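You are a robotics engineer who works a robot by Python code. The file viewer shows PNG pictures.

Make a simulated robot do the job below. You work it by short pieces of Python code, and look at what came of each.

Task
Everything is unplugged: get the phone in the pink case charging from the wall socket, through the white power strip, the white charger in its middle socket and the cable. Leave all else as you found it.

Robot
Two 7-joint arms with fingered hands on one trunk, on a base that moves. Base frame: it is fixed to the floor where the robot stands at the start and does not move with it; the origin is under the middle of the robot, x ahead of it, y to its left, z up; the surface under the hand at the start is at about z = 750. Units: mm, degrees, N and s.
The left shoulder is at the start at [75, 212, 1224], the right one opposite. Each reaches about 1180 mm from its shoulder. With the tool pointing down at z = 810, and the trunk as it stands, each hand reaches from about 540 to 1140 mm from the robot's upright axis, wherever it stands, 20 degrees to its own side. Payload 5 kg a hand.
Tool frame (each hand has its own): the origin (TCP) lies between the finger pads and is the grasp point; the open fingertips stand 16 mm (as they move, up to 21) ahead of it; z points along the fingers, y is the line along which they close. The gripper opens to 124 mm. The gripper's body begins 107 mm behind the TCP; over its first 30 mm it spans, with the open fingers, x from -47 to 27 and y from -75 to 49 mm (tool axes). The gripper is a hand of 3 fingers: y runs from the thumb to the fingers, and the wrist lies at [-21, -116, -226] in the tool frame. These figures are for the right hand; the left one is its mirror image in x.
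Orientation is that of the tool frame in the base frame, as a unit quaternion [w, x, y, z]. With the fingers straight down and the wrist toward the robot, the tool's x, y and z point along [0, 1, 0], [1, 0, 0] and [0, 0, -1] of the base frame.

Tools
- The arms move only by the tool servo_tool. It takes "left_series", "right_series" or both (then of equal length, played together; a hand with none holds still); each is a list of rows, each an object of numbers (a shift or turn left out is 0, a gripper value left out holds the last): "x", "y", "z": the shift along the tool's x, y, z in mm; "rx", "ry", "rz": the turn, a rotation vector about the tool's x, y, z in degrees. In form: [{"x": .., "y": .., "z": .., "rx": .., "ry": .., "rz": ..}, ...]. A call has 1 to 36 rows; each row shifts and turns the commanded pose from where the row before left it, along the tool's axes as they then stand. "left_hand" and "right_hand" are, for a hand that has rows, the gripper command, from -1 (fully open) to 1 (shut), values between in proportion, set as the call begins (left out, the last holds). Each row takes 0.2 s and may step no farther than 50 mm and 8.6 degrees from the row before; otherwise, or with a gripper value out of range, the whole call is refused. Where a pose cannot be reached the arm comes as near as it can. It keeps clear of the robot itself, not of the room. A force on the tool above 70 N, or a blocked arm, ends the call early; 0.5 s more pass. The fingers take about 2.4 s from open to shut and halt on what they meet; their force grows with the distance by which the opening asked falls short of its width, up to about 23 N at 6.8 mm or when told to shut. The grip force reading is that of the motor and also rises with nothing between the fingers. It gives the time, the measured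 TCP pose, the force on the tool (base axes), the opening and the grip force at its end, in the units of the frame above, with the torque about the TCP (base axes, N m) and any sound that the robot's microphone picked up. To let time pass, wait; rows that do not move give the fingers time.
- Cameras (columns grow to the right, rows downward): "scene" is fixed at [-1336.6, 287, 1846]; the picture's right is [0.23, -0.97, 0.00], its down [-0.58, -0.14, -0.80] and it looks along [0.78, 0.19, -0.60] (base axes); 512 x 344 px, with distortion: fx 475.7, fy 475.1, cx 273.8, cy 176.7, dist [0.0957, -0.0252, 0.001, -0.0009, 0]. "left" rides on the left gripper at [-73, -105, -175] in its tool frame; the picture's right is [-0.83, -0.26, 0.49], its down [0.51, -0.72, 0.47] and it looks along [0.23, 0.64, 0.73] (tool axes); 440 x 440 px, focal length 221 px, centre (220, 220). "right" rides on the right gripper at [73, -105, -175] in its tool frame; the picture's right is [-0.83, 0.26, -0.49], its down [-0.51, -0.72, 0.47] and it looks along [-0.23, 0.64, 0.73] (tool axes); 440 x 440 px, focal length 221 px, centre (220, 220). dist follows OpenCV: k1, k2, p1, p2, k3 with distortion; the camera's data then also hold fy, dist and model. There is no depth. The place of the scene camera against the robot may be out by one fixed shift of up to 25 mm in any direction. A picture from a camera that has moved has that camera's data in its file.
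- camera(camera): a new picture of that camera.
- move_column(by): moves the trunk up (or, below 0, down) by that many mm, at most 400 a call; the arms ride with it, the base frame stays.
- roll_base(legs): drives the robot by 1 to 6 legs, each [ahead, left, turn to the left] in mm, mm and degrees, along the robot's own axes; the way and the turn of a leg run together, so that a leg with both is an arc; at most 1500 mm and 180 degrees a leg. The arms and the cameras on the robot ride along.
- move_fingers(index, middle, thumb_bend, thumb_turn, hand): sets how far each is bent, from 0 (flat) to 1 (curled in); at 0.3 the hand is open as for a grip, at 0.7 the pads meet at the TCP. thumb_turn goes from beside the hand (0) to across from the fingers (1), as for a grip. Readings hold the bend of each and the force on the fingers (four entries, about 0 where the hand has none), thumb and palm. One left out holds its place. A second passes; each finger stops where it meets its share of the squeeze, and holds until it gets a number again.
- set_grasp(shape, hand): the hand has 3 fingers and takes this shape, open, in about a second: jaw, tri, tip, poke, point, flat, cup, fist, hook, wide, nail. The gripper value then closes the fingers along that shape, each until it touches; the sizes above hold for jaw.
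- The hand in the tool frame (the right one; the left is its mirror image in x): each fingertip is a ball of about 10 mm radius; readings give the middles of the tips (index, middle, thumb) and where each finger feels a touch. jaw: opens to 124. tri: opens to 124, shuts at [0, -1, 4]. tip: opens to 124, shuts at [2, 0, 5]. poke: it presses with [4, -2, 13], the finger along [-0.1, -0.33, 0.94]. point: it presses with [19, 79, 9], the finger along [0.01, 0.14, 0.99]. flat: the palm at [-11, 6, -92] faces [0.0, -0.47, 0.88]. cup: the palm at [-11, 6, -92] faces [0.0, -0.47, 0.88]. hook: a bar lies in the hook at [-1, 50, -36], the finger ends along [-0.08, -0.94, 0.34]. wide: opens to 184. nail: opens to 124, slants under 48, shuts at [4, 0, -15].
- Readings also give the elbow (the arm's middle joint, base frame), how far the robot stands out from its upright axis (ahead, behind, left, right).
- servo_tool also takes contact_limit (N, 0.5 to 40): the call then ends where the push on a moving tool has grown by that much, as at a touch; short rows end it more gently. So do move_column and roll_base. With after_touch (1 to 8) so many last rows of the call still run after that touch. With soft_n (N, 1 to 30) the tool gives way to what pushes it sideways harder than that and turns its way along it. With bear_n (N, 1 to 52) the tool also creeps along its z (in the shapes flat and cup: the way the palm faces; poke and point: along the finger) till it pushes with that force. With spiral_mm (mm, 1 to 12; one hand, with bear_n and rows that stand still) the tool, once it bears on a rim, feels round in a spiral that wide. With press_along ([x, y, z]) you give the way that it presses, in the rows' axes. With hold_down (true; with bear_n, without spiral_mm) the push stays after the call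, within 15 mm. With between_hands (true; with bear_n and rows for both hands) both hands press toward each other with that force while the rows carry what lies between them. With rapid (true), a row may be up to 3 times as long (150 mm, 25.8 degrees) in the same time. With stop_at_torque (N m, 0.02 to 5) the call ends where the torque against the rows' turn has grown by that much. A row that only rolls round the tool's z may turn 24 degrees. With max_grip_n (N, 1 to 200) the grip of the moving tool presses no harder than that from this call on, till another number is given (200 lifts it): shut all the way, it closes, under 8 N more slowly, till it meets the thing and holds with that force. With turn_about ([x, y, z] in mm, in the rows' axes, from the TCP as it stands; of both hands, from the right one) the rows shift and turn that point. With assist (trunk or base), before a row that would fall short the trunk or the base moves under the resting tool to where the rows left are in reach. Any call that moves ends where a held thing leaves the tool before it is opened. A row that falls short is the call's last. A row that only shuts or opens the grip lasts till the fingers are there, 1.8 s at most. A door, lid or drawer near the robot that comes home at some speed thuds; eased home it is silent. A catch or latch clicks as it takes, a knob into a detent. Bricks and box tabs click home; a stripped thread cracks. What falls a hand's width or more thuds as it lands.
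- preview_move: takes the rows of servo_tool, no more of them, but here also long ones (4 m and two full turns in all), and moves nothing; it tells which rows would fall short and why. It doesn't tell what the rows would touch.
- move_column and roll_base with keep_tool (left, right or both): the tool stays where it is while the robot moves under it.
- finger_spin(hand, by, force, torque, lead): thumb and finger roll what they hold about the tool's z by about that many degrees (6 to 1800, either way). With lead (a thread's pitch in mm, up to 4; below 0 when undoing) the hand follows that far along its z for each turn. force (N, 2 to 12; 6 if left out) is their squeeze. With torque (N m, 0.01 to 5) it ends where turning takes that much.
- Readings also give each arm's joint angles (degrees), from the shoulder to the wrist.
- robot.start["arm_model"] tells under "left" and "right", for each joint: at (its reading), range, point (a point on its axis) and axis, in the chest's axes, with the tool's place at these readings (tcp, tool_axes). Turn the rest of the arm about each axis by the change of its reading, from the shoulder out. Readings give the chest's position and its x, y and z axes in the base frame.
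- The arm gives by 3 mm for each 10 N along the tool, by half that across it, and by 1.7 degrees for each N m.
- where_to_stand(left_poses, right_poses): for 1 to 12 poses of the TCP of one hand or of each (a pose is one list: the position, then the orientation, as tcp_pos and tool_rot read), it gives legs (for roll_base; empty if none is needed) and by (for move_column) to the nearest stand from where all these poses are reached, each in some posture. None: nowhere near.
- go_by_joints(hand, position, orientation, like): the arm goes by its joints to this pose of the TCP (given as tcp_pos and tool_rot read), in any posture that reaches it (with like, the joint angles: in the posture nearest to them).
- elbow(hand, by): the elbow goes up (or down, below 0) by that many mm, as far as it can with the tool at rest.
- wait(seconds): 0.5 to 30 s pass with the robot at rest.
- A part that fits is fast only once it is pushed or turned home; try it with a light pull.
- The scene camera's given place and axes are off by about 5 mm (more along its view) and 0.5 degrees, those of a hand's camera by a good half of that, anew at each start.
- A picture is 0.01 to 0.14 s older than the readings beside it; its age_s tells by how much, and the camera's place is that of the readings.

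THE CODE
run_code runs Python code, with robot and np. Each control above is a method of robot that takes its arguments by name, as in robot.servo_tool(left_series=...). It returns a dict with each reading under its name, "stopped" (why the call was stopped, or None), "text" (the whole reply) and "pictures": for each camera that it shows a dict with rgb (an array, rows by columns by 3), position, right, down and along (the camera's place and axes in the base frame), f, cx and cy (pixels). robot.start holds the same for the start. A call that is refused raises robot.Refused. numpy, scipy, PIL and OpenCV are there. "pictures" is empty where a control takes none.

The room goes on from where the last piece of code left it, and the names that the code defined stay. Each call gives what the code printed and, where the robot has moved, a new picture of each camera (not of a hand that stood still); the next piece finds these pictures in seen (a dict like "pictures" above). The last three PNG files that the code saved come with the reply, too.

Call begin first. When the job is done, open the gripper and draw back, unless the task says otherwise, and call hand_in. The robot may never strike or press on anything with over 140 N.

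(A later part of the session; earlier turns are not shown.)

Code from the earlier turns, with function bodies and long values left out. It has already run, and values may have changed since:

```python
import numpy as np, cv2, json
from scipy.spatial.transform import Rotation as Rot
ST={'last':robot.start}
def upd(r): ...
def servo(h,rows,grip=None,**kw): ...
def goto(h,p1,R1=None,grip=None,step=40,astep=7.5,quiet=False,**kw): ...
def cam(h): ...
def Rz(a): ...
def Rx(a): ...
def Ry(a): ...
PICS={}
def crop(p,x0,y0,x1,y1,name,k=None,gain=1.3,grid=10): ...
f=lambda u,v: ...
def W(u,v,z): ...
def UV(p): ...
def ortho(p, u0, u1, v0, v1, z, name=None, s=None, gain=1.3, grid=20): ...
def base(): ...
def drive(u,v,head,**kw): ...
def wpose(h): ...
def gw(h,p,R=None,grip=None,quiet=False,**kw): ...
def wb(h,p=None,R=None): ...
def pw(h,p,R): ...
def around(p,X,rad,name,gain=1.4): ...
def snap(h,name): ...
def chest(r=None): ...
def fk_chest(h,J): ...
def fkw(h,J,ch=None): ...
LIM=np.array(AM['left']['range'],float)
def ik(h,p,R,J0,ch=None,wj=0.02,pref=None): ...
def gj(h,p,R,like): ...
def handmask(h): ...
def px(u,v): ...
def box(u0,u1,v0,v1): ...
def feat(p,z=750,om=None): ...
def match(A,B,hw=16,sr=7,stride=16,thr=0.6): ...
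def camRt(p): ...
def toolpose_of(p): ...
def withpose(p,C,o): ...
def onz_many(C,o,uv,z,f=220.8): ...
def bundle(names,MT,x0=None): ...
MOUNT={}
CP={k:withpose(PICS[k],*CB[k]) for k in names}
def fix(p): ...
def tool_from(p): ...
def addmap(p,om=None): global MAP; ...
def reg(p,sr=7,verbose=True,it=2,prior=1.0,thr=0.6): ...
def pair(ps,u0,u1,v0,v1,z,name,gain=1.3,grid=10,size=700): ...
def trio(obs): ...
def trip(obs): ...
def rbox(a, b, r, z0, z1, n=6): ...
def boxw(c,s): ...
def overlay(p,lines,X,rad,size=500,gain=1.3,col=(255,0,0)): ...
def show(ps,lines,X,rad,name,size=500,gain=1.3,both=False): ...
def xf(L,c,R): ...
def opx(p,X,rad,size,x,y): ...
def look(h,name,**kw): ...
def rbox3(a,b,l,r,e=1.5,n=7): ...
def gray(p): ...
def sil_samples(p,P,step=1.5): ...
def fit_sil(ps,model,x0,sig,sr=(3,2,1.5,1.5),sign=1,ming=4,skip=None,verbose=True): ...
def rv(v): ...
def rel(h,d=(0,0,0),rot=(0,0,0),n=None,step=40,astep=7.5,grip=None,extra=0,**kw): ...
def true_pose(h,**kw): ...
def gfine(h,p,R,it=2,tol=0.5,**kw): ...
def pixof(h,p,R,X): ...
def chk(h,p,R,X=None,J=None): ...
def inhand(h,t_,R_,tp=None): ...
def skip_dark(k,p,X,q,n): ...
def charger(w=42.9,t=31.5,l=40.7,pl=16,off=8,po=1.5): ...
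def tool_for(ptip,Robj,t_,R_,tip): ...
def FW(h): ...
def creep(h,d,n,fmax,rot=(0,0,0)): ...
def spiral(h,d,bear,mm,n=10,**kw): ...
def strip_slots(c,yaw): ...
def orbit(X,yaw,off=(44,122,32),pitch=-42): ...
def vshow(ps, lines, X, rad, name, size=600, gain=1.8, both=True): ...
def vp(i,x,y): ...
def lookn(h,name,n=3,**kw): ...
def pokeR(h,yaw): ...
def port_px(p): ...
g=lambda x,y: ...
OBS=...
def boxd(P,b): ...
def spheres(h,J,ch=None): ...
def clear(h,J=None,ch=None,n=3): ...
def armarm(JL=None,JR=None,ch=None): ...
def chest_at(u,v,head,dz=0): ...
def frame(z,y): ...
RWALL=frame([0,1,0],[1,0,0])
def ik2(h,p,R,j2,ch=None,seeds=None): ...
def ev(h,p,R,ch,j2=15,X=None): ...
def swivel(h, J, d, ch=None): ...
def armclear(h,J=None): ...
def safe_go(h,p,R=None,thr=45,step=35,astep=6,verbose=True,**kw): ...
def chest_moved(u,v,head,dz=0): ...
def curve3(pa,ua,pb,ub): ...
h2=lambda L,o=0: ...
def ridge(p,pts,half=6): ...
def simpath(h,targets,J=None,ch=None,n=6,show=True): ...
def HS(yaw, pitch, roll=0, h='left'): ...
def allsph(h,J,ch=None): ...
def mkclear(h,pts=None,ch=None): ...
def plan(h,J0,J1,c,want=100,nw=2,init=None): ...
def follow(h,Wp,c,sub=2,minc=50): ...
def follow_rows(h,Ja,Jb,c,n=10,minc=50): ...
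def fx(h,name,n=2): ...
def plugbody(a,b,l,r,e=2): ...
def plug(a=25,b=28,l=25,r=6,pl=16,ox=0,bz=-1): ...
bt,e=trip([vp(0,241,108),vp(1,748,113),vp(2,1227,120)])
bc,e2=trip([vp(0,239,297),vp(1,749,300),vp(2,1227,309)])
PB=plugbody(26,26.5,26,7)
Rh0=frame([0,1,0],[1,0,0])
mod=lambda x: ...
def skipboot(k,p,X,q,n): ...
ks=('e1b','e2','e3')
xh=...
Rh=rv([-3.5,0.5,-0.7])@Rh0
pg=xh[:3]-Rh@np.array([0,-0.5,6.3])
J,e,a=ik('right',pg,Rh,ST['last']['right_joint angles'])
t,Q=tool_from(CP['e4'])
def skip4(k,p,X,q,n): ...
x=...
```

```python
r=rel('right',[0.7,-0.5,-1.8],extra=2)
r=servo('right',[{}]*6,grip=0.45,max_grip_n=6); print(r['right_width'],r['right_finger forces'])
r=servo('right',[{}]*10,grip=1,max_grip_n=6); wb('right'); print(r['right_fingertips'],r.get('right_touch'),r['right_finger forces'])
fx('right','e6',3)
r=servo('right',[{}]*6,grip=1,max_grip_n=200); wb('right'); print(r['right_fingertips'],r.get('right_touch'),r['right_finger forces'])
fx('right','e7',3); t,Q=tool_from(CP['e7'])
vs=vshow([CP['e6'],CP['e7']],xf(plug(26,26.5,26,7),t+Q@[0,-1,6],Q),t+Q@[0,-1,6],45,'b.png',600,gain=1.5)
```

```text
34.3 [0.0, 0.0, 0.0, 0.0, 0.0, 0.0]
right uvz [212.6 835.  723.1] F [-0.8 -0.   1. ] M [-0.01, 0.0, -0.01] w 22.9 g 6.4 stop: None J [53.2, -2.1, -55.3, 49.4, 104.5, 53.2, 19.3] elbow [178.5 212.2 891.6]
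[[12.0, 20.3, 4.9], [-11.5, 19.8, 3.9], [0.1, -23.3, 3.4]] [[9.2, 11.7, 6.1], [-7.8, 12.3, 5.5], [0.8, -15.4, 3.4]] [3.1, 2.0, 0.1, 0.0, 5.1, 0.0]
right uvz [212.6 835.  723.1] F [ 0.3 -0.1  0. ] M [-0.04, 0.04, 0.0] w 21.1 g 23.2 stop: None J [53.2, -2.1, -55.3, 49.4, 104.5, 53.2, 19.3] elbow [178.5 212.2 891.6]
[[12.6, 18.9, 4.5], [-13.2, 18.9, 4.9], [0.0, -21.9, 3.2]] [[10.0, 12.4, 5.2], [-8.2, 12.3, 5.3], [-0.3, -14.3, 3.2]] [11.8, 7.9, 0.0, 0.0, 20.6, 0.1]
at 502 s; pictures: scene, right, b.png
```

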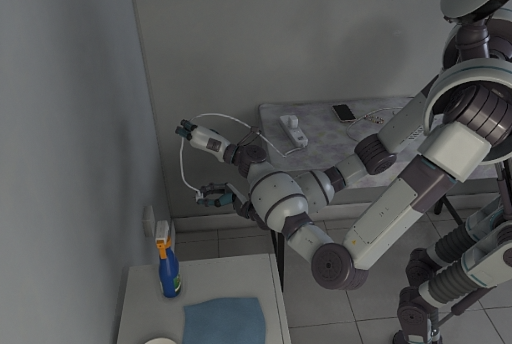

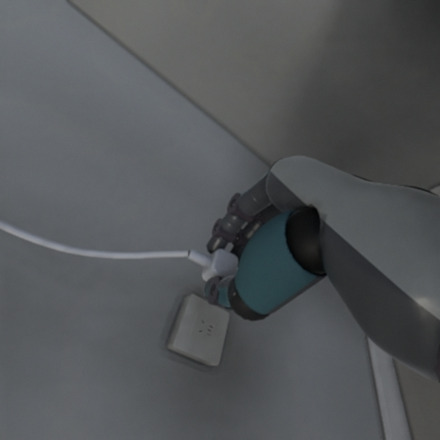

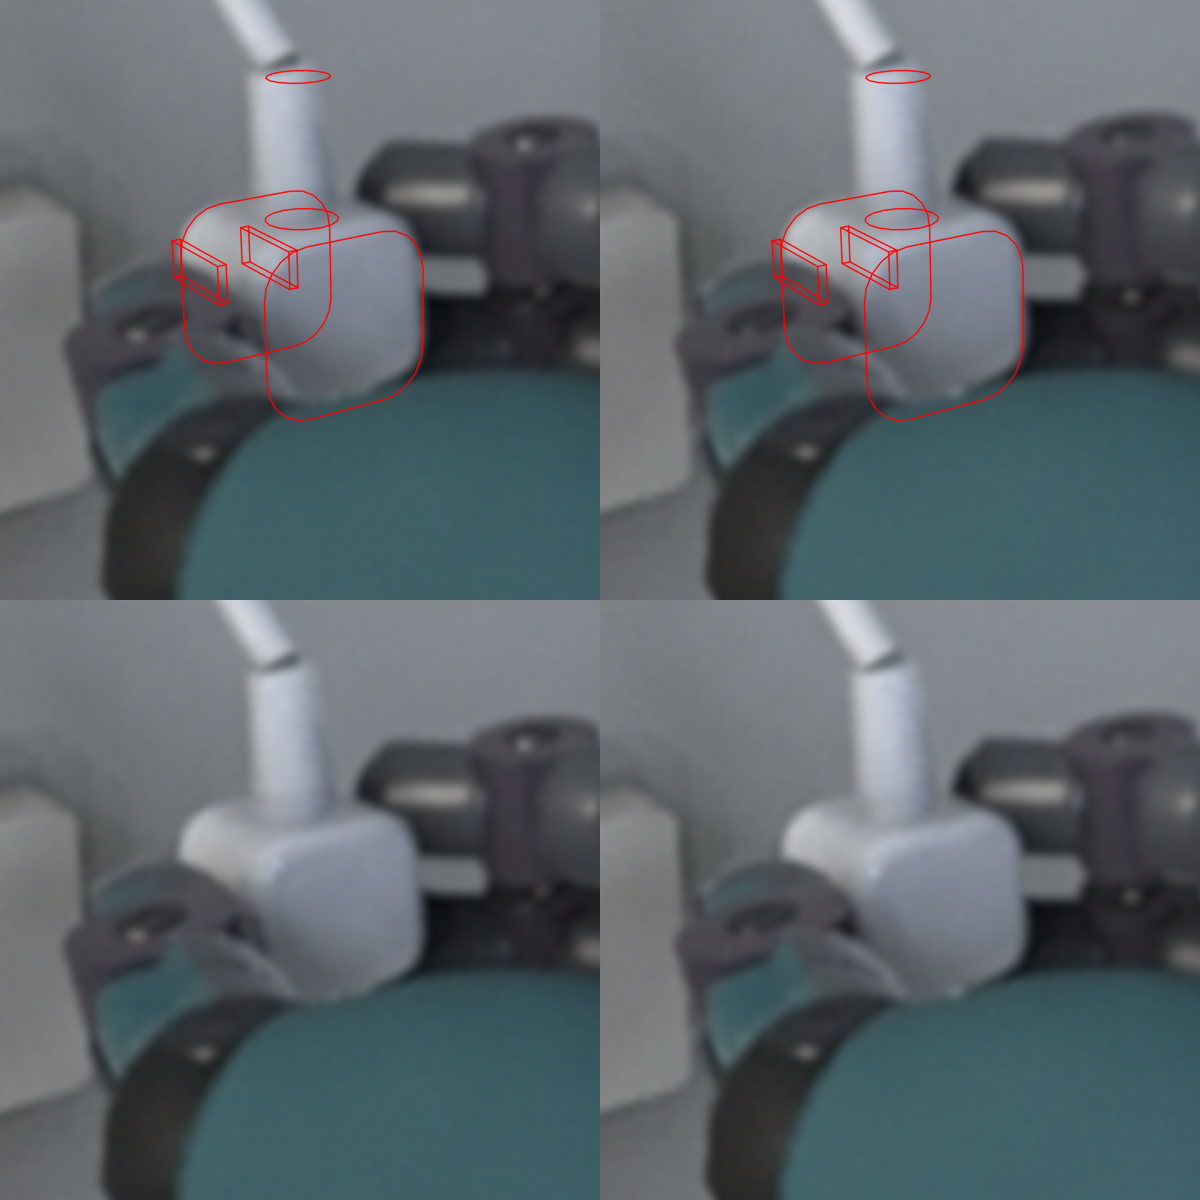

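```python
cL=mkclear('left')
tg=[([280,860,1000],HS(30,12,35)),([370,850,940],HS(25,20,35))]
J=None
for pr in tg: J=simpath('left',[pr],J); print(cL(J).round())
for pr in tg:
    ok=safe_go('left',*pr,step=15,astep=3)
    if not ok: break
wb('right')
```

```text
[ 280  860 1000] [ 56.  22. -43.  87. 123.  37. -37.] err 0.0 elb [-283.  479.  926.] worst (77, 'cab', 'fore')
[240. 198. 287.  78. 253. 147. 530. 854.  70. 355.]
[370 850 940] [ 61.  16. -48.  75. 128.  33. -42.] err 0.0 elb [-215.  488.  939.] worst (76, 'cab', 'fore')
[183. 147. 231.  89. 277. 156. 440. 867.  47. 346.]
left uvz [279.  860.4 999.8] F [ 0.1 -0.4  0.3] M [0.07, 0.02, -0.01] w 0.0 g 14.5 stop: None
    err [-1.   0.4 -0.2] [-0.2  0.1 -0.1] J [56.1, 22.6, -43.1, 87.6, 123.6, 36.9, -37.2] elbow [-285.9  481.7  926.4]
    clear [(77, 'cab', 'fore'), (200, 'flap', 'fore'), (201, 'lwall', 'hand')] worst arm 78 arm-arm (71, 'fore', 'cam')
left uvz [372.5 849.6 938.2] F [-1.2  0.  -1.2] M [0.06, -0.06, -0.02] w 0.0 g 14.1 stop: None
    err [ 2.5 -0.4 -1.8] [ 0.5 -0.  -0.2] J [61.4, 15.6, -48.5, 75.2, 126.6, 32.3, -40.8] elbow [-215.7  486.5  940.1]
    clear [(87, 'cab', 'fore'), (143, 'flap', 'fore'), (179, 'table', 'fore')] worst arm 77 arm-arm (45, 'fore', 'cam')
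right uvz [213.7 835.  722.7] F [-1.  -0.9 -0.6] M [0.03, 0.01, -0.04] w 20.1 g 23.0 stop: None J [53.2, -2.1, -55.3, 49.4, 104.5, 53.2, 19.3] elbow [180.3 211.  886.4]
at 513 s; pictures: scene, left
```

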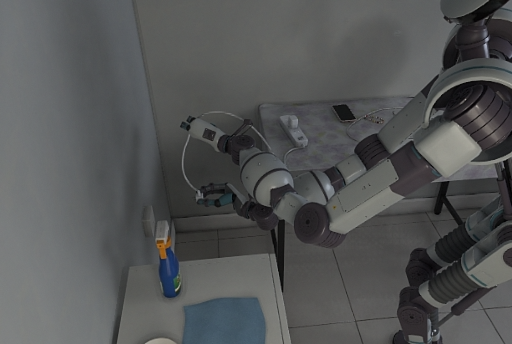

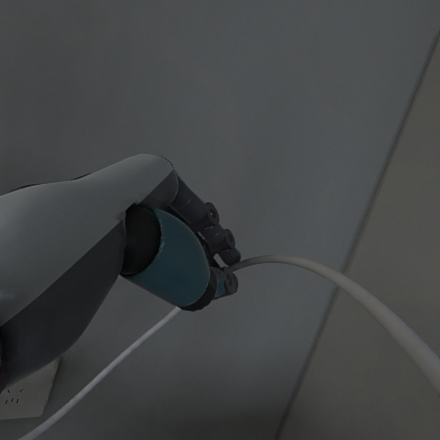

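```python
tg=[([400,860,860],HS(25,45,35))]
J=simpath('left',tg); print(cL(J).round())
ok=safe_go('left',*tg[0],step=12,astep=3)
r=servo('left',[{}]*6,grip=0.2); r=upd(robot.wait(seconds=1))
p,R=wpose('left'); ok=safe_go('left',p-R[:,2]*70,R,step=10); r=upd(robot.wait(seconds=2)); wb('right'); print([l for l in r['text'].split('\n') if 'heard' in l])
```

```text
[400 860 860] [ 66.  11. -49.  68. 163.  40. -83.] err 0.0 elb [-162.  499.  962.] worst (90, 'cab', 'fore')
[193. 166. 241. 107. 286. 145. 408. 827.  70. 349.]
left uvz [398.2 861.8 859.5] F [0.8 0.5 0.1] M [0.07, -0.04, -0.03] w 0.0 g 14.4 stop: None
    err [-1.8  1.8 -0.5] [-0.4 -0.2 -0. ] J [67.8, 11.9, -51.4, 67.7, 164.2, 39.9, -80.6] elbow [-167.4  505.5  971.7]
    clear [(108, 'cab', 'elbow'), (167, 'flap', 'fore'), (179, 'lwall', 'hand')] worst arm 89 arm-arm (73, 'fore', 'cam')
left uvz [371.2 848.2 891.5] F [-1.3 -0.4 -0.6] M [-0.0, 0.02, 0.0] w 50.5 g 0.0 stop: None
    err [ 18.4   7.5 -18.5] [ 0.4 -0.1  0.3] J [54.0, -1.7, -20.1, 76.4, 163.8, 38.8, -116.1] elbow [-116.9  397.1  897.8]
    clear [(147, 'cab', 'fore'), (186, 'flap', 'fore'), (193, 'lwall', 'hand')] worst arm 103 arm-arm (74, 'fore', 'fore')
right uvz [213.5 835.1 722.7] F [-0.2 -0.   0.3] M [-0.01, 0.04, 0.01] w 17.0 g 16.2 stop: None J [53.1, -2.2, -55.3, 49.3, 104.5, 53.2, 19.4] elbow [180.3 211.  886.4]
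[]
at 528 s; pictures: scene, right, left
```

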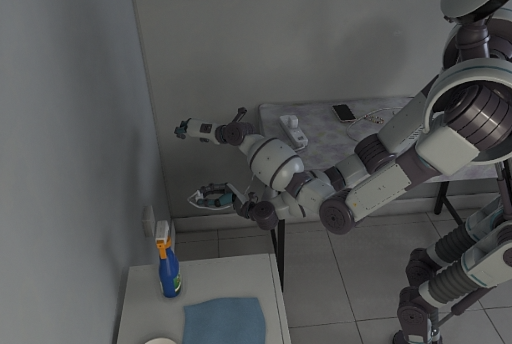

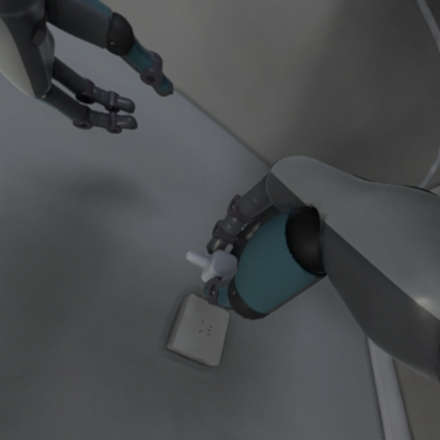

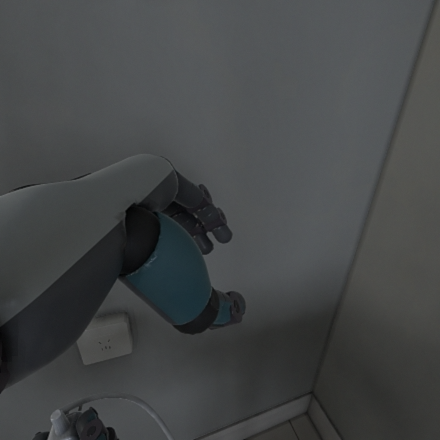

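```python
r=ST['last']; print(r['right_fingertips'],r.get('right_touch'),r['right_finger forces'])
fx('right','e8',3); fx('left','e8l',3); t,Q=tool_from(CP['e8']); PICS['s4']=robot.camera(camera='scene')['pictures']['scene']
vs=vshow([CP['e7'],CP['e8'],CP['e8l']],[],t+Q@[10,-1,6],60,'a.png',600,gain=1.7,both=False)
crop(PICS['s4'],170,150,290,250,'b.png',gain=1.7)
```

```text
[[11.3, 18.7, 5.0], [-13.4, 17.4, 4.7], [0.6, -23.4, 4.4]] [[9.8, 11.8, 4.2], [-8.5, 11.9, 5.0], [1.1, -15.1, 4.1]] [10.9, 8.2, 0.1, 0.1, 18.0, 0.1]
b.png origin 170 150 k 8
at 528 s; pictures: a.png, b.png
```

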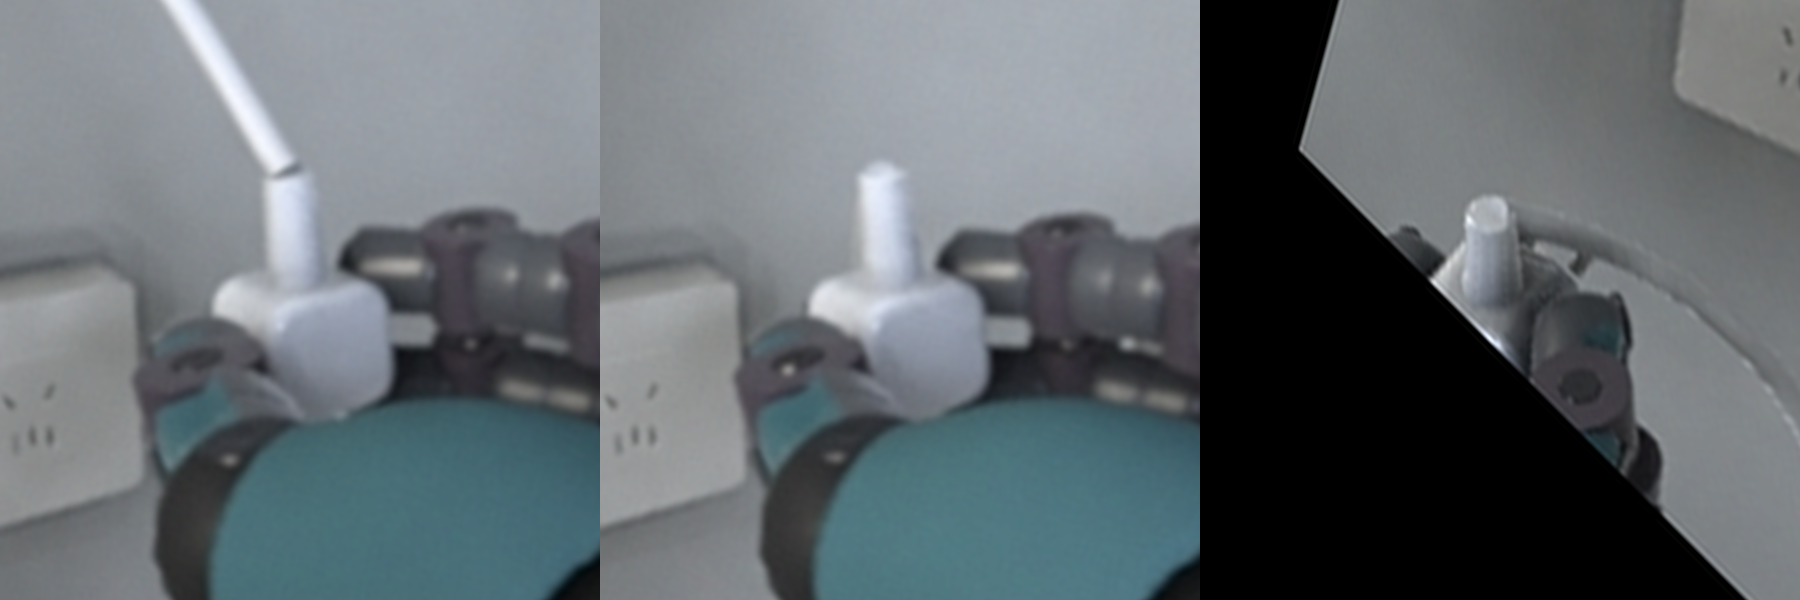

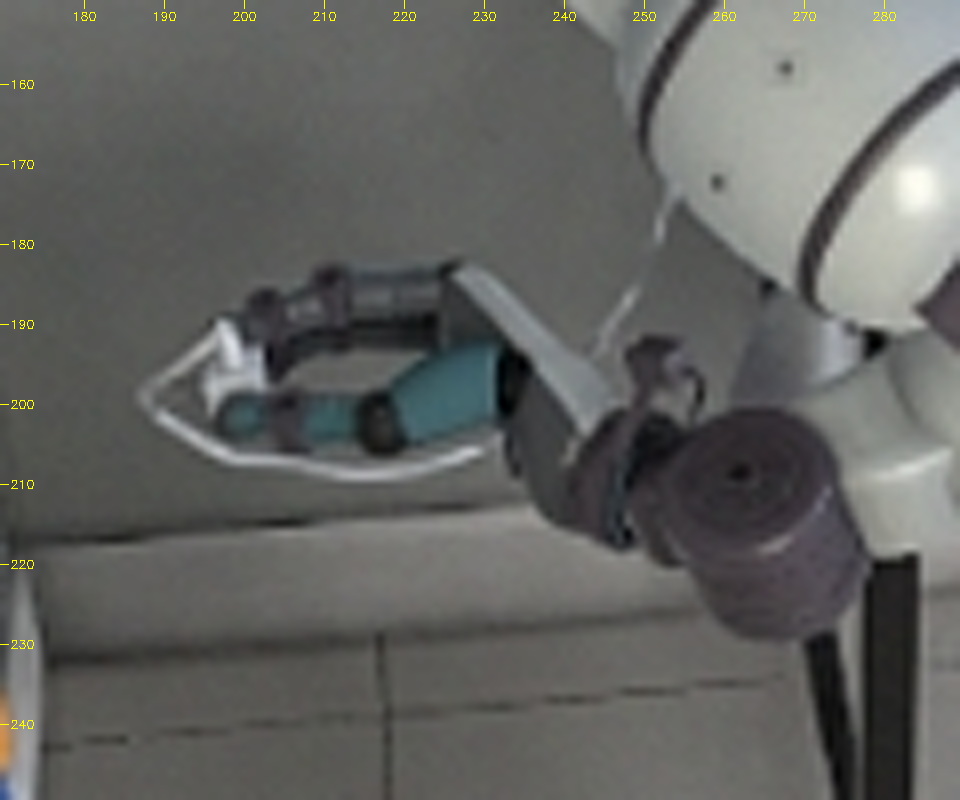

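```python
WS=np.array([208,1017.7,625.])
def obs_pose(h,cpos,X,pix,roll):
    # tool pose that puts the camera at cpos with X at pixel pix
    a=np.array(X,float)-cpos; a/=np.linalg.norm(a); c=np.array([(pix[0]-220)/220.8,(pix[1]-220)/220.8,1]); d=MOUNT[h][1]@(c/np.linalg.norm(c))
    ax=np.cross(d,a); R=Rot.from_rotvec(a*np.radians(roll)).as_matrix()@Rot.from_rotvec(ax/np.linalg.norm(ax)*np.arccos(d@a)).as_matrix()
    return cpos-R@MOUNT[h][0],R
def handsph(h,p,R):
    sx=1 if h=='right' else -1
    L=[([-21,-116,-226],55),([-15,-70,-175],45),([-10,-15,-120],50),([73,-105,-175],25),([40,-110,-195],20),([0,0,-30],35),([0,10,-65],50)]
    return np.array([p+R@(np.array(c)*[sx,1,1]) for c,_ in L]),np.array([r for _,r in L])
stand=(-120,190,61); ch=chest_moved(*stand,-100)
pR=WS-[0,38,0]; JR,e,a=ik2('right',pR,RWALL,-3,ch,seeds=[[45,-3,-40,60,95,45,15]]); print(JR,e,a,clear('right',JR,ch),fkw('right',JR,ch)[2][3])
PO,RO=allsph('right',JR,ch); PO,RO=PO[2:],RO[2:].copy(); RO[-2]=35
def search(dirs,dist,pixs,PO,RO,ch,X,h='left',top=4,minc=25,seeds=None):
    for nm,d in dirs.items():
        d=np.array(d,float); d/=np.linalg.norm(d); cands=[]
        for pix in pixs:
            for roll in range(0,360,15):
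                p,R=obs_pose(h,X+d*dist,X,pix,roll); P,r=handsph(h,p,R)
                c=min(min((boxd(P,b)-r).min() for b in OBS.values()),(np.linalg.norm(P[:,None]-PO[None],axis=-1)-r[:,None]-RO[None]).min())
                if c>minc: cands.append((c,pix,roll,p,R))
        print(nm,len(cands)); out=[]
        for c,pix,roll,p,R in cands:
            for j2 in (5,35):
                J,e,a=ik2(h,p,R,j2,ch,seeds=seeds or [[50,j2,-30,80,60,-60,20],[50,j2,-40,80,120,40,-40]])
                if e>1 or a>1: continue
                P,r=allsph(h,J,ch); P,r=P[:17],r[:17]; ca=min(min((boxd(P,b)-r).min() for b in OBS.values()),(np.linalg.norm(P[2:,None]-PO[None],axis=-1)-r[2:,None]-RO[None]).min())
                m=np.minimum(J-LIM[:,0],LIM[:,1]-J).min(); out.append((min(c,ca/1.5,m*5),c,ca,pix,roll,p,R,J))
        out.sort(key=lambda z:-z[0]); FOUND[nm]=out
        for o in out[:top]: print('  ',int(o[1]),int(o[2]),o[3],o[4],o[5].round(),'z',o[6][:,2].round(2).tolist(),'y',o[6][:,1].round(2).tolist(),o[7].round(),fkw(h,o[7],ch)[2][3].round())
FOUND={}
import time; t0=time.time()
search({'top':[0,-0.35,1],'side':[-1,-0.35,0.25],'diag':[-0.7,-0.35,0.7]},215,[(385,240),(370,120),(360,380)],PO,RO,ch,WS); print(time.time()-t0)
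```

```text
[ 44.5  -3.  -43.1  55.5  88.5  48.1  21.4] 0.00034520759419278183 7.27703112207423e-05 [(59, 'flap', 'fore'), (79, 'table', 'elbow'), (128, 'leg', 'fore')] [149.1 342.6 757.2]
top 8
   37 47 (385, 240) 30 [338. 992. 662.] z [0.17, 0.65, -0.74] y [0.32, -0.75, -0.58] [  93.   11.  -90.   52.   80.  -55. -101.] [-109.  766. 1027.]
   37 47 (385, 240) 30 [338. 992. 662.] z [0.17, 0.65, -0.74] y [0.32, -0.75, -0.58] [  76.    5.  -49.   52.   46.  -72. -111.] [-95. 704. 925.]
   45 46 (370, 120) 195 [ 92. 896. 654.] z [0.02, -0.49, -0.87] y [-0.59, 0.7, -0.4] [  53.  -12.    4.   78.  146.  114. -129.] [-64. 533. 802.]
   31 0 (385, 240) 180 [ 89. 952. 648.] z [0.03, -0.08, -1.0] y [-0.73, 0.68, -0.08] [ 88.  30. -90.  81.  47. -98. 131.] [-265.  791. 1009.]
side 5
   30 -48 (360, 380) 300 [155. 964. 515.] z [0.89, 0.38, -0.25] y [-0.33, 0.15, -0.93] [ 34.   5.  -7.  77.  22. -50. 132.] [-246.  477.  729.]
   46 -61 (385, 240) 0 [163. 937. 523.] z [0.98, -0.08, -0.16] y [-0.08, 0.59, -0.81] [ 34.   5.   0.  71.  50. -48.  72.] [-248.  483.  730.]
   46 -62 (385, 240) 0 [163. 937. 523.] z [0.98, -0.08, -0.16] y [-0.08, 0.59, -0.81] [ 53.  35. -61.  71.  71. -14. 107.] [-386.  661.  844.]
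   42 -62 (385, 240) 225 [208. 977. 757.] z [0.79, 0.62, 0.03] y [0.62, -0.79, 0.05] [ 41.   5.   3.  79. -86.  64.   8.] [-226.  526.  747.]
diag 6
   38 5 (370, 120) 330 [274. 994. 780.] z [0.66, 0.75, 0.04] y [0.65, -0.54, -0.53] [  65.   35.  -61.   88.   55.  -13. -120.] [-353.  722.  901.]
   29 0 (370, 120) 345 [280. 956. 767.] z [0.78, 0.61, 0.1] y [0.5, -0.54, -0.68] [  77.   39.  -82.   89.   58.   -5. -124.] [-359.  764.  967.]
   36 -4 (385, 240) 270 [276. 977. 738.] z [0.68, 0.63, -0.38] y [0.57, -0.78, -0.27] [  72.   35.  -66.   82.   94.  -27. -130.] [-335.  750.  936.]
   29 -9 (370, 120) 345 [280. 956. 767.] z [0.78, 0.61, 0.1] y [0.5, -0.54, -0.68] [ 86.  39. -95.  89. 130.   4. 171.] [-347.  787. 1013.]
9.927009105682373
at 528 s; pictures: none, as the robot has not moved
```

```python
cs=[(196,191),(192,194.5),(187,199),(190,202),(197,206.5),(205,207.5),(215,209),(229,206)]
cl=[(72,404),(90,399),(110,397),(130,399),(148,409),(162,424),(172,439)]
cs2=[(197,190),(187,199),(197,206.5),(215,209),(229,206)]
for X,e in curve3(CP['e8l'],cl,PICS['s4'],cs2): print(X,e)
ch=chest(); JR=ST['last']['right_joint angles']; PO,RO=allsph('right',JR,ch); PO,RO=PO[2:],RO[2:].copy(); RO[-2]=35
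XP=np.array([212,858,723.])
search({'top':[0,0.1,1],'front':[0,0.6,0.8],'diagL':[-0.7,0.2,0.7],'diagR':[0.6,0.2,0.8],'side':[-1,0.1,0.3]},200,[(385,240),(370,120),(360,380),(300,300)],PO,RO,ch,XP,top=3)
```

```text
[212.2 865.5 729.3] 0.0
[227.4 870.3 721.1] 0.1
[245.9 873.9 708.1] 0.1
[266.3 875.  690.4] 0.1
[285.7 870.1 666.3] 0.2
[301.1 860.6 640.4] 0.1
[311.9 847.3 625.2] 0.1
top 40
   83 131 (360, 380) 180 [ 91. 898. 745.] z [0.01, -0.03, -1.0] y [-0.69, 0.73, -0.03] [ 90.  24. -90.  60.  44. -87. 116.] [-218.  610. 1118.]
   75 127 (360, 380) 165 [ 85. 865. 748.] z [-0.0, -0.03, -1.0] y [-0.85, 0.52, -0.01] [ 90.  23. -90.  60.  49. -96. 129.] [-203.  607. 1117.]
   80 110 (385, 240) 270 [ 82. 875. 750.] z [-0.18, -0.45, -0.87] y [-0.31, 0.87, -0.39] [ 93.  22. -90.  48.  63. -84.  71.] [-195.  613. 1136.]
front 11
diagL 33
   74 94 (370, 120) 300 [289. 891. 865.] z [0.83, 0.49, -0.27] y [0.46, -0.87, -0.17] [ 90.  30. -90.  54. -15.  41.  -8.] [-262.  616. 1124.]
   67 88 (360, 380) 255 [103. 832. 659.] z [0.68, -0.14, -0.72] y [-0.67, 0.26, -0.69] [ 73.  34. -70.  66.  64. -66. 132.] [-324.  570. 1035.]
   58 90 (370, 120) 315 [283. 851. 872.] z [0.92, 0.37, -0.14] y [0.31, -0.9, -0.31] [ 89.  32. -90.  58. -16.  45. -22.] [-281.  615. 1122.]
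diagR 34
side 42
   69 62 (385, 240) 165 [224. 889. 853.] z [0.92, 0.31, -0.22] y [0.38, -0.78, 0.49] [  68.    5.   17.   34.   88.  -89. -159.] [-145.  510.  982.]
   69 58 (385, 240) 165 [224. 889. 853.] z [0.92, 0.31, -0.22] y [0.38, -0.78, 0.49] [ 84.  26. -90.  34.  14.  71.  -1.] [-241.  594. 1076.]
   62 55 (385, 240) 180 [221. 855. 856.] z [0.95, 0.29, -0.12] y [0.31, -0.91, 0.29] [ 84.  30. -90.  43.   9.  70. -14.] [-273.  598. 1081.]
at 528 s; pictures: none, as the robot has not moved
```

```python
r=upd(robot.set_grasp(shape='fist',hand='left'))
CORD=np.array([[212,850,758],[230,880,730],[270,880,690],[310,850,625],[330,760,570],[330,650,650],[330,560,760],[400,470,765],[584,440,810]],float)
cL=mkclear('left',CORD)
pT,RT=obs_pose('left',XP+np.array([0,0.1,1])*215,XP,(360,380),170)
JT,e,a=ik2('left',pT+[0,0,40],RT,22,seeds=[[90,24,-85,60,44,-87,116]]); print(pT,JT,e,a)
Wp=plan('left',ST['last']['left_joint angles'],JT,cL,want=95,nw=3)
```

```text
[ 86.3 878.  763.2] [ 108.5   22.1 -118.9   65.    71.7  -84.5  131.9] 0.0008160553229392188 0.00012719425986545838
[  54.   -2.  -20.   76.  164.   39. -116.] [371. 849. 891.] elb [-118.  396.  899.] 74 8
[  59.    1.  -25.   75.  157.   29. -101.] [408. 865. 994.] elb [-119.  434.  924.] 104 8
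[ 64.   3. -30.  75. 151.  19. -85.] [ 441.  855. 1087.] elb [-121.  470.  953.] 121 3
[ 69.   6. -35.  74. 145.   9. -70.] [ 467.  825. 1162.] elb [-124.  503.  984.] 127 3
[ 74.   9. -40.  73. 139.  -1. -55.] [ 485.  784. 1213.] elb [-130.  532. 1017.] 145 3
[ 80.  11. -45.  72. 133. -10. -39.] [ 495.  746. 1240.] elb [-136.  559. 1054.] 173 3
[ 85.  14. -50.  71. 126. -18. -24.] [ 495.  717. 1247.] elb [-144.  582. 1092.] 208 3
[ 90.  16. -55.  70. 120. -27.  -8.] [ 486.  702. 1241.] elb [-155.  602. 1131.] 201 4
[ 95.  19. -60.  69. 114. -36.   7.] [ 466.  704. 1227.] elb [-167.  617. 1170.] 195 4
[101.  21. -66.  68. 108. -43.  23.] [ 444.  722. 1217.] elb [-178.  629. 1213.] 184 5
[107.  23. -72.  67. 102. -50.  38.] [ 413.  756. 1210.] elb [-192.  637. 1256.] 169 5
[113.  25. -78.  65.  96. -57.  54.] [ 370.  804. 1211.] elb [-207.  640. 1298.] 140 5
[118.  27. -83.  64.  91. -65.  69.] [ 316.  860. 1222.] elb [-225.  640. 1339.] 99 5
[116.  26. -92.  64.  86. -70.  85.] [ 285.  867. 1091.] elb [-214.  641. 1315.] 95 5
[ 113.   25. -101.   65.   81.  -75.  101.] [233. 871. 974.] elb [-204.  640. 1290.] 96 5
[ 111.   23. -110.   65.   76.  -80.  116.] [165. 874. 877.] elb [-195.  638. 1265.] 94 8
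[ 109.   22. -119.   65.   72.  -84.  132.] [ 86. 878. 803.] elb [-189.  635. 1240.] 77 8
at 530 s; pictures: scene, left
```

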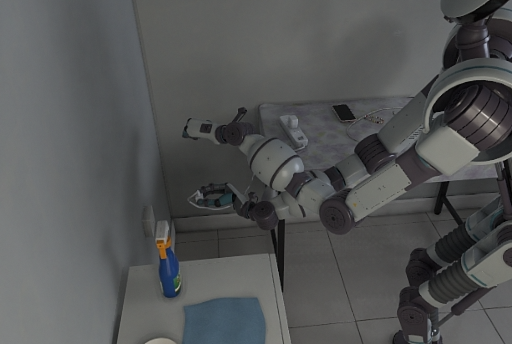

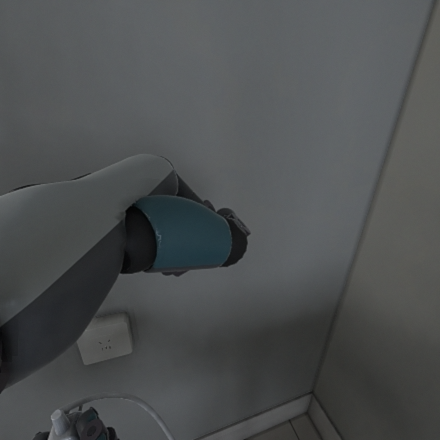

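```python
def follow_rows(h,Ja,Jb,c,n=8,minc=50,pr=2):
    for k in range(n):
        J=Ja+(Jb-Ja)*(k+1)/n; p,R,_=fkw(h,J); r=gw(h,p,R,quiet=True,step=30,astep=5)
        K=np.array(r[h+'_joint angles']); d=c(K)[:-1]; err=np.linalg.norm(wpose(h)[0]-p)
        bad=r['stopped'] or d.min()<minc or err>15
        if k%pr==pr-1 or bad: print(K.round(),wpose(h)[0].round(),round(err),UV(r[h+'_elbow']).round(),int(d.min()),d.argmin(),r['stopped'])
        if bad: return False
    return True
for a,b in zip(Wp,Wp[1:]):
    ok=follow_rows('left',a,b,cL,n=10)
    if not ok: break
print(ok)
```

```text
[ 60.   4. -29.  76. 158.  32. -97.] [400. 867. 974.] 3 [-136.  450.  926.] 107 8 None
[ 66.   8. -38.  75. 149.  27. -76.] [ 430.  859. 1052.] 2 [-148.  492.  965.] 110 3 None
[ 70.  11. -43.  75. 137.  20. -57.] [ 450.  843. 1115.] 3 [-153.  519.  990.] 121 3 None
[ 72.   9. -40.  73. 134.   9. -53.] [ 472.  816. 1172.] 1 [-135.  523. 1000.] 132 3 None
[ 74.   8. -39.  73. 133.  -1. -50.] [ 485.  783. 1210.] 2 [-126.  530. 1013.] 144 3 None
[ 79.  11. -44.  72. 136.  -8. -44.] [ 494.  752. 1233.] 1 [-135.  556. 1048.] 169 3 None
[ 85.  14. -52.  71. 138. -13. -36.] [ 497.  727. 1245.] 1 [-150.  581. 1088.] 206 3 None
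[ 90.  17. -58.  70. 137. -19. -26.] [ 493.  709. 1243.] 1 [-159.  601. 1127.] 199 4 None
[ 97.  20. -68.  70. 137. -23. -15.] [ 482.  700. 1237.] 1 [-175.  619. 1176.] 194 4 None
[104.  22. -78.  69. 137. -28.  -4.] [ 466.  704. 1225.] 1 [-185.  635. 1232.] 196 5 None
[112.  23. -86.  68. 135. -32.   8.] [ 450.  717. 1218.] 1 [-193.  635. 1283.] 187 5 None
[119.  24. -96.  67. 133. -34.  22.] [ 429.  739. 1212.] 2 [-196.  636. 1333.] 177 5 None
[ 126.   24. -105.   66.  130.  -39.   35.] [ 400.  775. 1211.] 2 [-201.  628. 1384.] 161 5 None
[ 131.   24. -113.   65.  128.  -43.   48.] [ 361.  814. 1212.] 2 [-208.  620. 1424.] 130 5 None
[ 138.   23. -122.   64.  126.  -47.   62.] [ 318.  859. 1221.] 1 [-210.  610. 1462.] 100 5 None
[ 134.   21. -125.   65.  116.  -51.   78.] [ 291.  865. 1116.] 3 [-195.  615. 1428.] 95 5 None
[ 128.   21. -125.   65.  104.  -58.   93.] [ 255.  867. 1017.] 3 [-183.  623. 1384.] 95 5 None
[ 122.   20. -125.   65.   95.  -66.  108.] [208. 873. 929.] 2 [-171.  630. 1344.] 96 5 None
[ 116.   20. -124.   65.   85.  -74.  120.] [151. 875. 858.] 3 [-171.  635. 1298.] 84 8 None
[ 110.   21. -124.   65.   75.  -82.  133.] [ 84. 876. 799.] 4 [-183.  634. 1256.] 76 8 None
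True
at 568 s; pictures: scene, left
```

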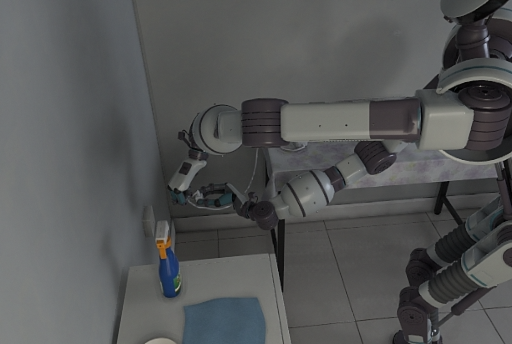

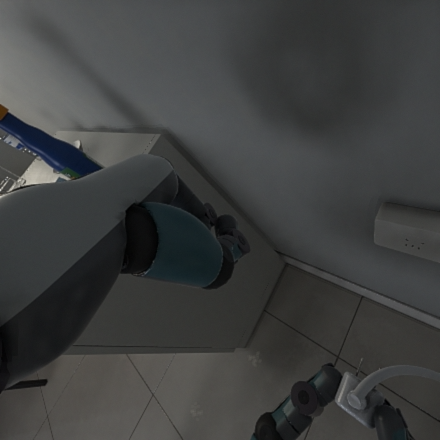

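```python
def go_obs(h,d,dist,X,pix,roll,c=None,go=True,minc=25,step=20):
    d=np.array(d,float); p,R=obs_pose(h,X+d/np.linalg.norm(d)*dist,X,pix,roll)
    J=simpath(h,[(p,R)],show=False); q,Q,_=fkw(h,J); cc=(c or mkclear(h))(J)[:-1]; print('target',p.round(),J.round(),'err',np.linalg.norm(q-p).round(),'clear',int(cc.min()),cc.argmin())
    if go and cc.min()>minc and np.linalg.norm(q-p)<3: return safe_go(h,p,R,step=step,astep=4,verbose=False)
    return False
if go_obs('left',[0,0.15,1],185,XP,(350,360),170,cL): fx('left','u1',3)
if go_obs('left',[0,0.5,1],190,XP,(350,360),160,cL): fx('left','u2',3)
if go_obs('left',[-0.6,0.25,1],190,XP,(350,360),185,cL): fx('left','u3',3)
ks=[k for k in ('u1','u2','u3') if k in CP]; fx('right','e9',3); t,Q=tool_from(CP['e9']); c=t+Q@[0,-1.3,6.5]
vs=vshow([CP[k] for k in ks],xf(plug(26,26.5,26,7),c,Q),c+[0,8,0],40,'a.png',600,gain=None)
```

```text
target [ 94. 870. 726.] [ 104.   18. -122.   56.   78.  -77.  127.] err 0.0 clear 41 8
target [105. 908. 710.] [  96.   11. -112.   26.   89.  -73.   79.] err 0.0 clear 49 5
target [180. 746. 744.] [ 105.   14. -130.   46.  146.  -79.  171.] err 0.0 clear -39 8
at 573 s; pictures: scene, left, a.png
```

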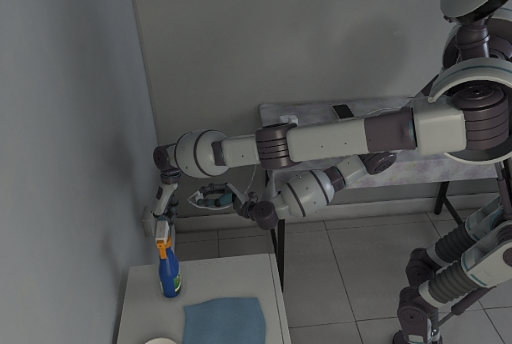

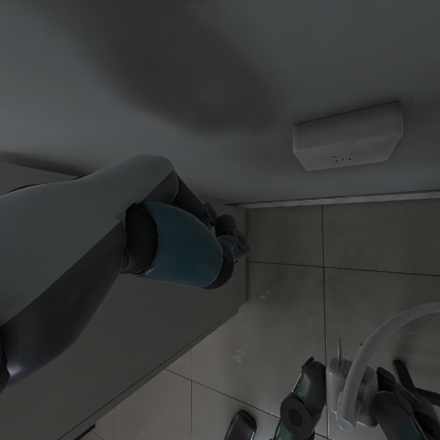

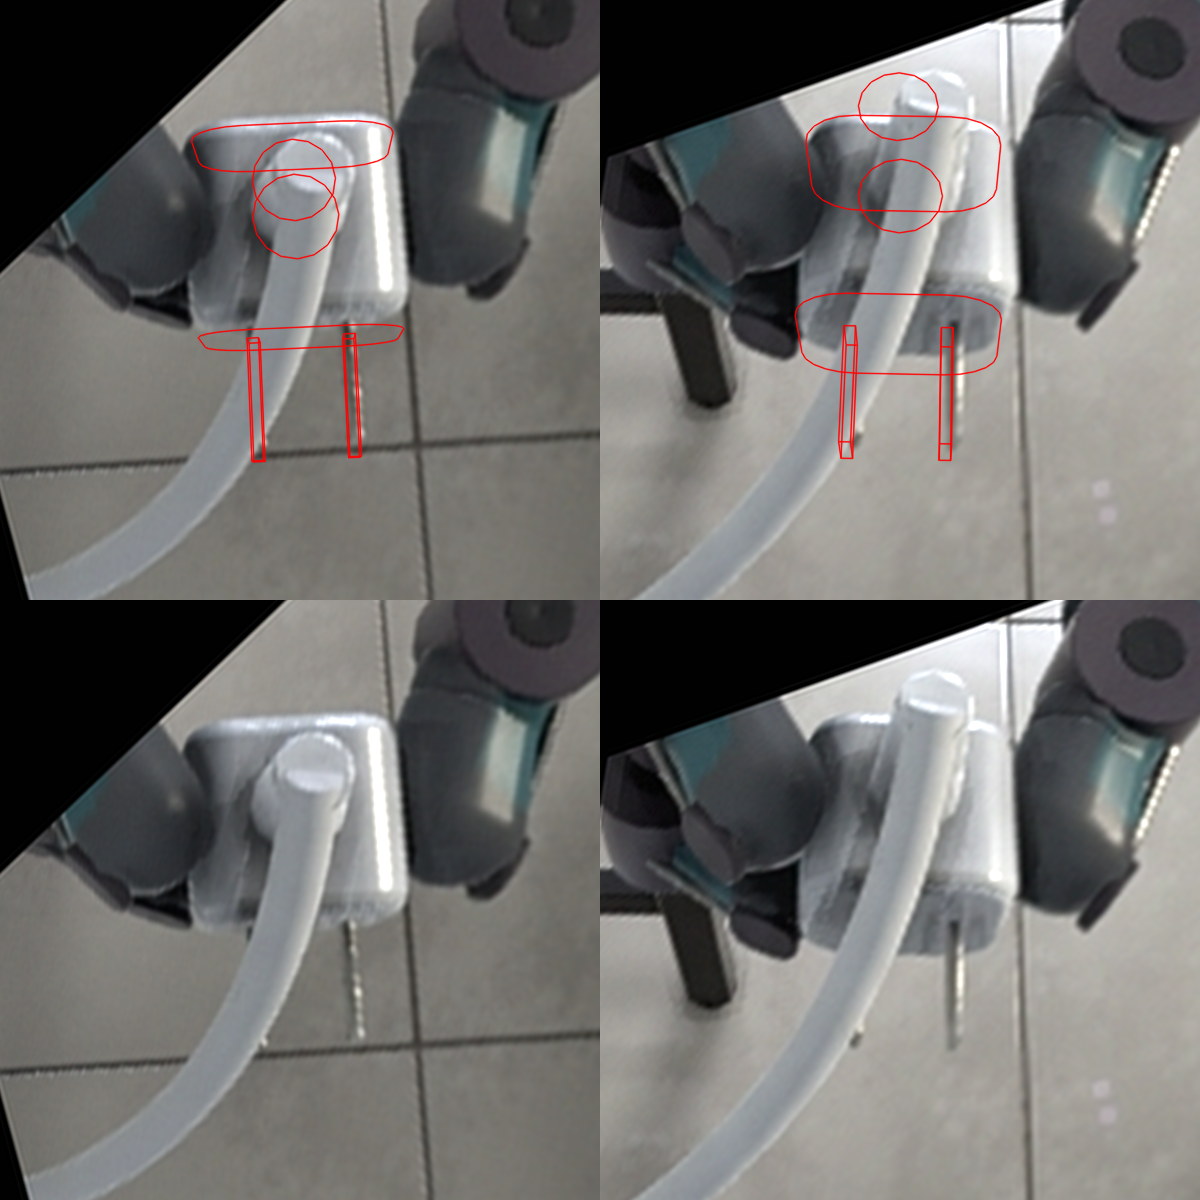

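```python
print(ST['last']["right joints allow a turn about the tool's z of"])
RDN=Ry(180)@RWALL; print(RDN.round().tolist())
J0=np.array(ST['last']['right_joint angles'])
for stand,dz in (((-120,9,61),0),((-120,190,61),-60),((-150,280,65),-40),((-100,300,75),-20)):
    ch=chest_moved(*stand,dz); print(stand,dz)
    for j2 in (-15,0,15):
        for seed in ([60,j2,-30,60,120,70,-150],[60,j2,-30,60,120,70,150],[60,j2,-30,60,-60,-70,30]):
            J,e,a=ik2('right',WS-[0,25,0],RDN,j2,ch,seeds=[seed])
            if e<2: print('  ',J.round(),round(e),round(a),fkw('right',J,ch)[2][3].round(),clear('right',J,ch,2))
```

```text
Traceback (most recent call last):
  File "code102", line 2, in <module>
    print(ST['last']["right joints allow a turn about the tool's z of"])
          ~~~~~~~~~~^^^^^^^^^^^^^^^^^^^^^^^^^^^^^^^^^^^^^^^^^^^^^^^^^^^
KeyError: "right joints allow a turn about the tool's z of"
at 573 s; pictures: none, as the robot has not moved
```

```python
RDN=Ry(180)@RWALL; print(RDN.round().tolist())
J0=np.array(ST['last']['right_joint angles'])
for stand,dz in (((-120,190,61),-60),((-150,280,65),-40),((-100,300,75),-20)):
    ch=chest_moved(*stand,dz); print(stand,dz)
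    for j2 in (-15,0,15):
        for seed in ([60,j2,-30,60,120,70,-150],[60,j2,-30,60,120,70,150],[60,j2,-30,60,-60,-70,30]):
            J,e,a=ik2('right',WS-[0,25,0],RDN,j2,ch,seeds=[seed])
            if e<2: print('  ',J.round(),round(e),round(a),fkw('right',J,ch)[2][3].round(),clear('right',J,ch,2))
J=J0
for ang in range(30,181,30): J=simpath('right',[([205,850,730],Ry(ang)@RWALL)],J)
```

```text
[[0.0, -1.0, 0.0], [0.0, 0.0, 1.0], [-1.0, -0.0, 0.0]]
(-120, 190, 61) -60
   [ 52. -13.  17.  41.  78. -69. 157.] 0 0 [135. 415. 838.] [(-59, 'flap', 'fore'), (16, 'table', 'fore')]
   [  52.  -13.   17.   41. -102.   69.  -23.] 0 0 [135. 415. 838.] [(-59, 'flap', 'fore'), (16, 'table', 'fore')]
   [ 52.  -0. -20.  41. 116. -55. 155.] 0 0 [214. 380. 831.] [(-62, 'flap', 'fore'), (-22, 'table', 'fore')]
   [ 52.   0. -20.  41. -64.  55. -25.] 0 0 [214. 380. 831.] [(-62, 'flap', 'fore'), (-23, 'table', 'fore')]
   [ 61.  10. -59.  41. 163. -45. 141.] 0 0 [295. 385. 868.] [(-62, 'flap', 'fore'), (-41, 'table', 'fore')]
   [ 71.  13. -89.  41.  21.  45. -54.] 0 0 [331. 414. 914.] [(-44, 'flap', 'fore'), (-14, 'table', 'fore')]
(-150, 280, 65) -40
   [ 40. -10.  21.  59.  78. -76. 162.] 1 0 [ 78. 436. 809.] [(-34, 'flap', 'fore'), (41, 'table', 'fore')]
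   [  43.  -15.   32.   59. -111.   81.  -19.] 0 0 [ 54. 463. 822.] [(-21, 'flap', 'fore'), (56, 'table', 'fore')]
   [ 38.   0.   2.  59.  97. -64. 163.] 0 0 [139. 395. 799.] [(-61, 'flap', 'fore'), (9, 'table', 'fore')]
   [ 38.   0.   2.  59. -83.  64. -17.] 0 0 [139. 394. 799.] [(-61, 'flap', 'fore'), (9, 'table', 'fore')]
   [ 42.  15. -28.  59. 130. -49. 155.] 0 0 [244. 368. 820.] [(-62, 'flap', 'fore'), (-40, 'table', 'fore')]
   [ 42.  15. -28.  59. -50.  49. -25.] 0 0 [244. 367. 820.] [(-62, 'flap', 'fore'), (-40, 'table', 'fore')]
(-100, 300, 75) -20
   [  88.   26. -146.   68.   92.   69.  -92.] 0 0 [ 404.  629. 1059.] [(50, 'flap', 'fore'), (100, 'table', 'fore')]
   [ 36. -15.  37.  68.  72. -80. 161.] 0 0 [ 56. 460. 820.] [(-22, 'flap', 'fore'), (54, 'table', 'fore')]
   [  33.  -11.   30.   68. -101.   76.  -18.] 1 0 [ 77. 438. 811.] [(-34, 'flap', 'fore'), (42, 'table', 'fore')]
   [ 29.   0.  10.  68.  97. -63. 163.] 0 0 [150. 389. 798.] [(-62, 'flap', 'fore'), (4, 'table', 'fore')]
   [ 29.   0.  10.  68. -83.  63. -17.] 0 0 [151. 388. 798.] [(-62, 'flap', 'fore'), (3, 'table', 'fore')]
   [ 30.  15. -14.  68. 124. -48. 156.] 0 0 [256. 362. 812.] [(-62, 'flap', 'fore'), (-47, 'table', 'fore')]
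   [  88.   26. -146.   68.  -88.  -69.   88.] 0 0 [ 404.  629. 1059.] [(50, 'flap', 'fore'), (100, 'table', 'fore')]
[205 850 730] [ 51.  -3. -47.  57. 123.  44.  22.] err 0.0 elb [168. 203. 882.] worst (58, 'flap', 'hand')
[205 850 730] [ 50.  -2. -41.  65. 156.  39.  13.] err 0.0 elb [180. 188. 876.] worst (65, 'flap', 'hand')
[205 850 730] [ 43. -22.  -6.  65. 163.  37.  -9.] err 14.5 elb [ 26. 211. 887.] worst (63, 'flap', 'hand')
[205 850 730] [ 44. -22. -10.  61. 163.  32.  20.] err 37.7 elb [ 27. 218. 891.] worst (62, 'flap', 'cam')
[205 850 730] [ 69.  15. -71.  56. 142. -21. 148.] err 9.8 elb [346. 217. 971.] worst (0, 'flap', 'fore')
[205 850 730] [ 64.   9. -56.  42. 157. -43. 147.] err 0.0 elb [291. 226. 942.] worst (-54, 'flap', 'fore')
at 573 s; pictures: none, as the robot has not moved
```

```python
# in-hand fit from picked points (virtual views u1,u2 and the right camera)
PB=plugbody(26,26.5,26,7,2)
mod=lambda x: PB@(rv(x[3:6])@Q).T+x[:3]
def skipb(k,p,X,q,n):
    l=Q.T@(X-c); g=p['rgb'][int(round(q[1]-2*n[1])),int(round(q[0]-2*n[0]))].astype(float)
    return g.mean()<62 or g[2]-g[0]>16
xi=fit_sil([CP['u1'],CP['u2'],CP['e9']],mod,np.r_[c+[-0.7,-2,0],0,-3,0],[2,2,2,4,4,4],sr=(2,1.5,1.2,1.2),skip=skipb,ming=2)
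Ri=rv(xi[3:6])@Q; print(Q.T@(xi[:3]-t))
vs=vshow([CP['u1'],CP['u2'],CP['e9']],xf(plug(26,26.5,26,7),xi[:3],Ri),c+[0,8,0],40,'a.png',600,gain=None,both=False)
ch=chest_moved(-120,175,61,-100); JR,e,a=ik('right',WS-[0,38,0],RWALL,ST['last']['right_joint angles'],ch); print(JR,e,clear('right',JR,ch))
PO,RO=allsph('right',JR,ch); PO,RO=PO[2:],RO[2:].copy(); RO[-2]=35
search({'top':[0,-0.3,1],'top2':[0.2,-0.45,1]},200,[(350,360),(385,240),(300,330)],PO,RO,ch,WS,top=4,minc=15,seeds=[[105,18,-122,60,78,-77,127]])
```

```text
n [73, 13, 45] med px 0.2 [212.39, 840.25, 724.15, -2.81, -7.2, 2.07]
[ 2.1 -1.2  5.3]
[ 51.7  -0.3 -57.5  51.7 101.6  55.3  23.9] 0.0003300103634688642 [(36, 'flap', 'fore'), (43, 'table', 'elbow'), (101, 'leg', 'fore')]
top 7
   27 34 (350, 360) 90 [ 93. 985. 636.] z [0.03, 0.33, -0.94] y [-0.95, 0.31, 0.07] [  85.   24.  -90.   72.   36. -103.  160.] [-219.  758.  980.]
   30 20 (385, 240) 165 [112. 924. 627.] z [0.16, -0.09, -0.98] y [-0.88, 0.43, -0.18] [ 88.  27. -90.  75.  56. -96. 145.] [-240.  771. 1003.]
   29 13 (385, 240) 180 [ 93. 951. 635.] z [0.06, -0.12, -0.99] y [-0.76, 0.64, -0.12] [ 88.  28. -90.  76.  50. -95. 130.] [-253.  774. 1008.]
   18 43 (300, 330) 60 [128. 989. 619.] z [0.18, 0.41, -0.9] y [-0.97, 0.21, -0.1] [ 83.  22. -88.  70.  35. -97. 171.] [-209.  750.  966.]
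top2 9
   23 35 (385, 240) 180 [116. 921. 632.] z [-0.02, 0.03, -1.0] y [-0.91, 0.42, 0.03] [  86.   21.  -90.   72.   48. -107.  148.] [-196.  758.  987.]
   43 29 (385, 240) 195 [ 97. 946. 647.] z [-0.12, 0.0, -0.99] y [-0.78, 0.62, 0.1] [  87.   23.  -90.   73.   42. -107.  132.] [-210.  763.  994.]
   27 48 (350, 360) 150 [ 95. 993. 659.] z [-0.14, 0.44, -0.89] y [-0.87, 0.37, 0.32] [  84.   20.  -90.   69.   23. -112.  152.] [-189.  746.  966.]
   15 48 (300, 330) 120 [ 124. 1007.  639.] z [0.03, 0.47, -0.88] y [-0.89, 0.41, 0.19] [  83.   20.  -90.   69.   22. -102.  157.] [-194.  745.  962.]
at 573 s; pictures: a.png
```

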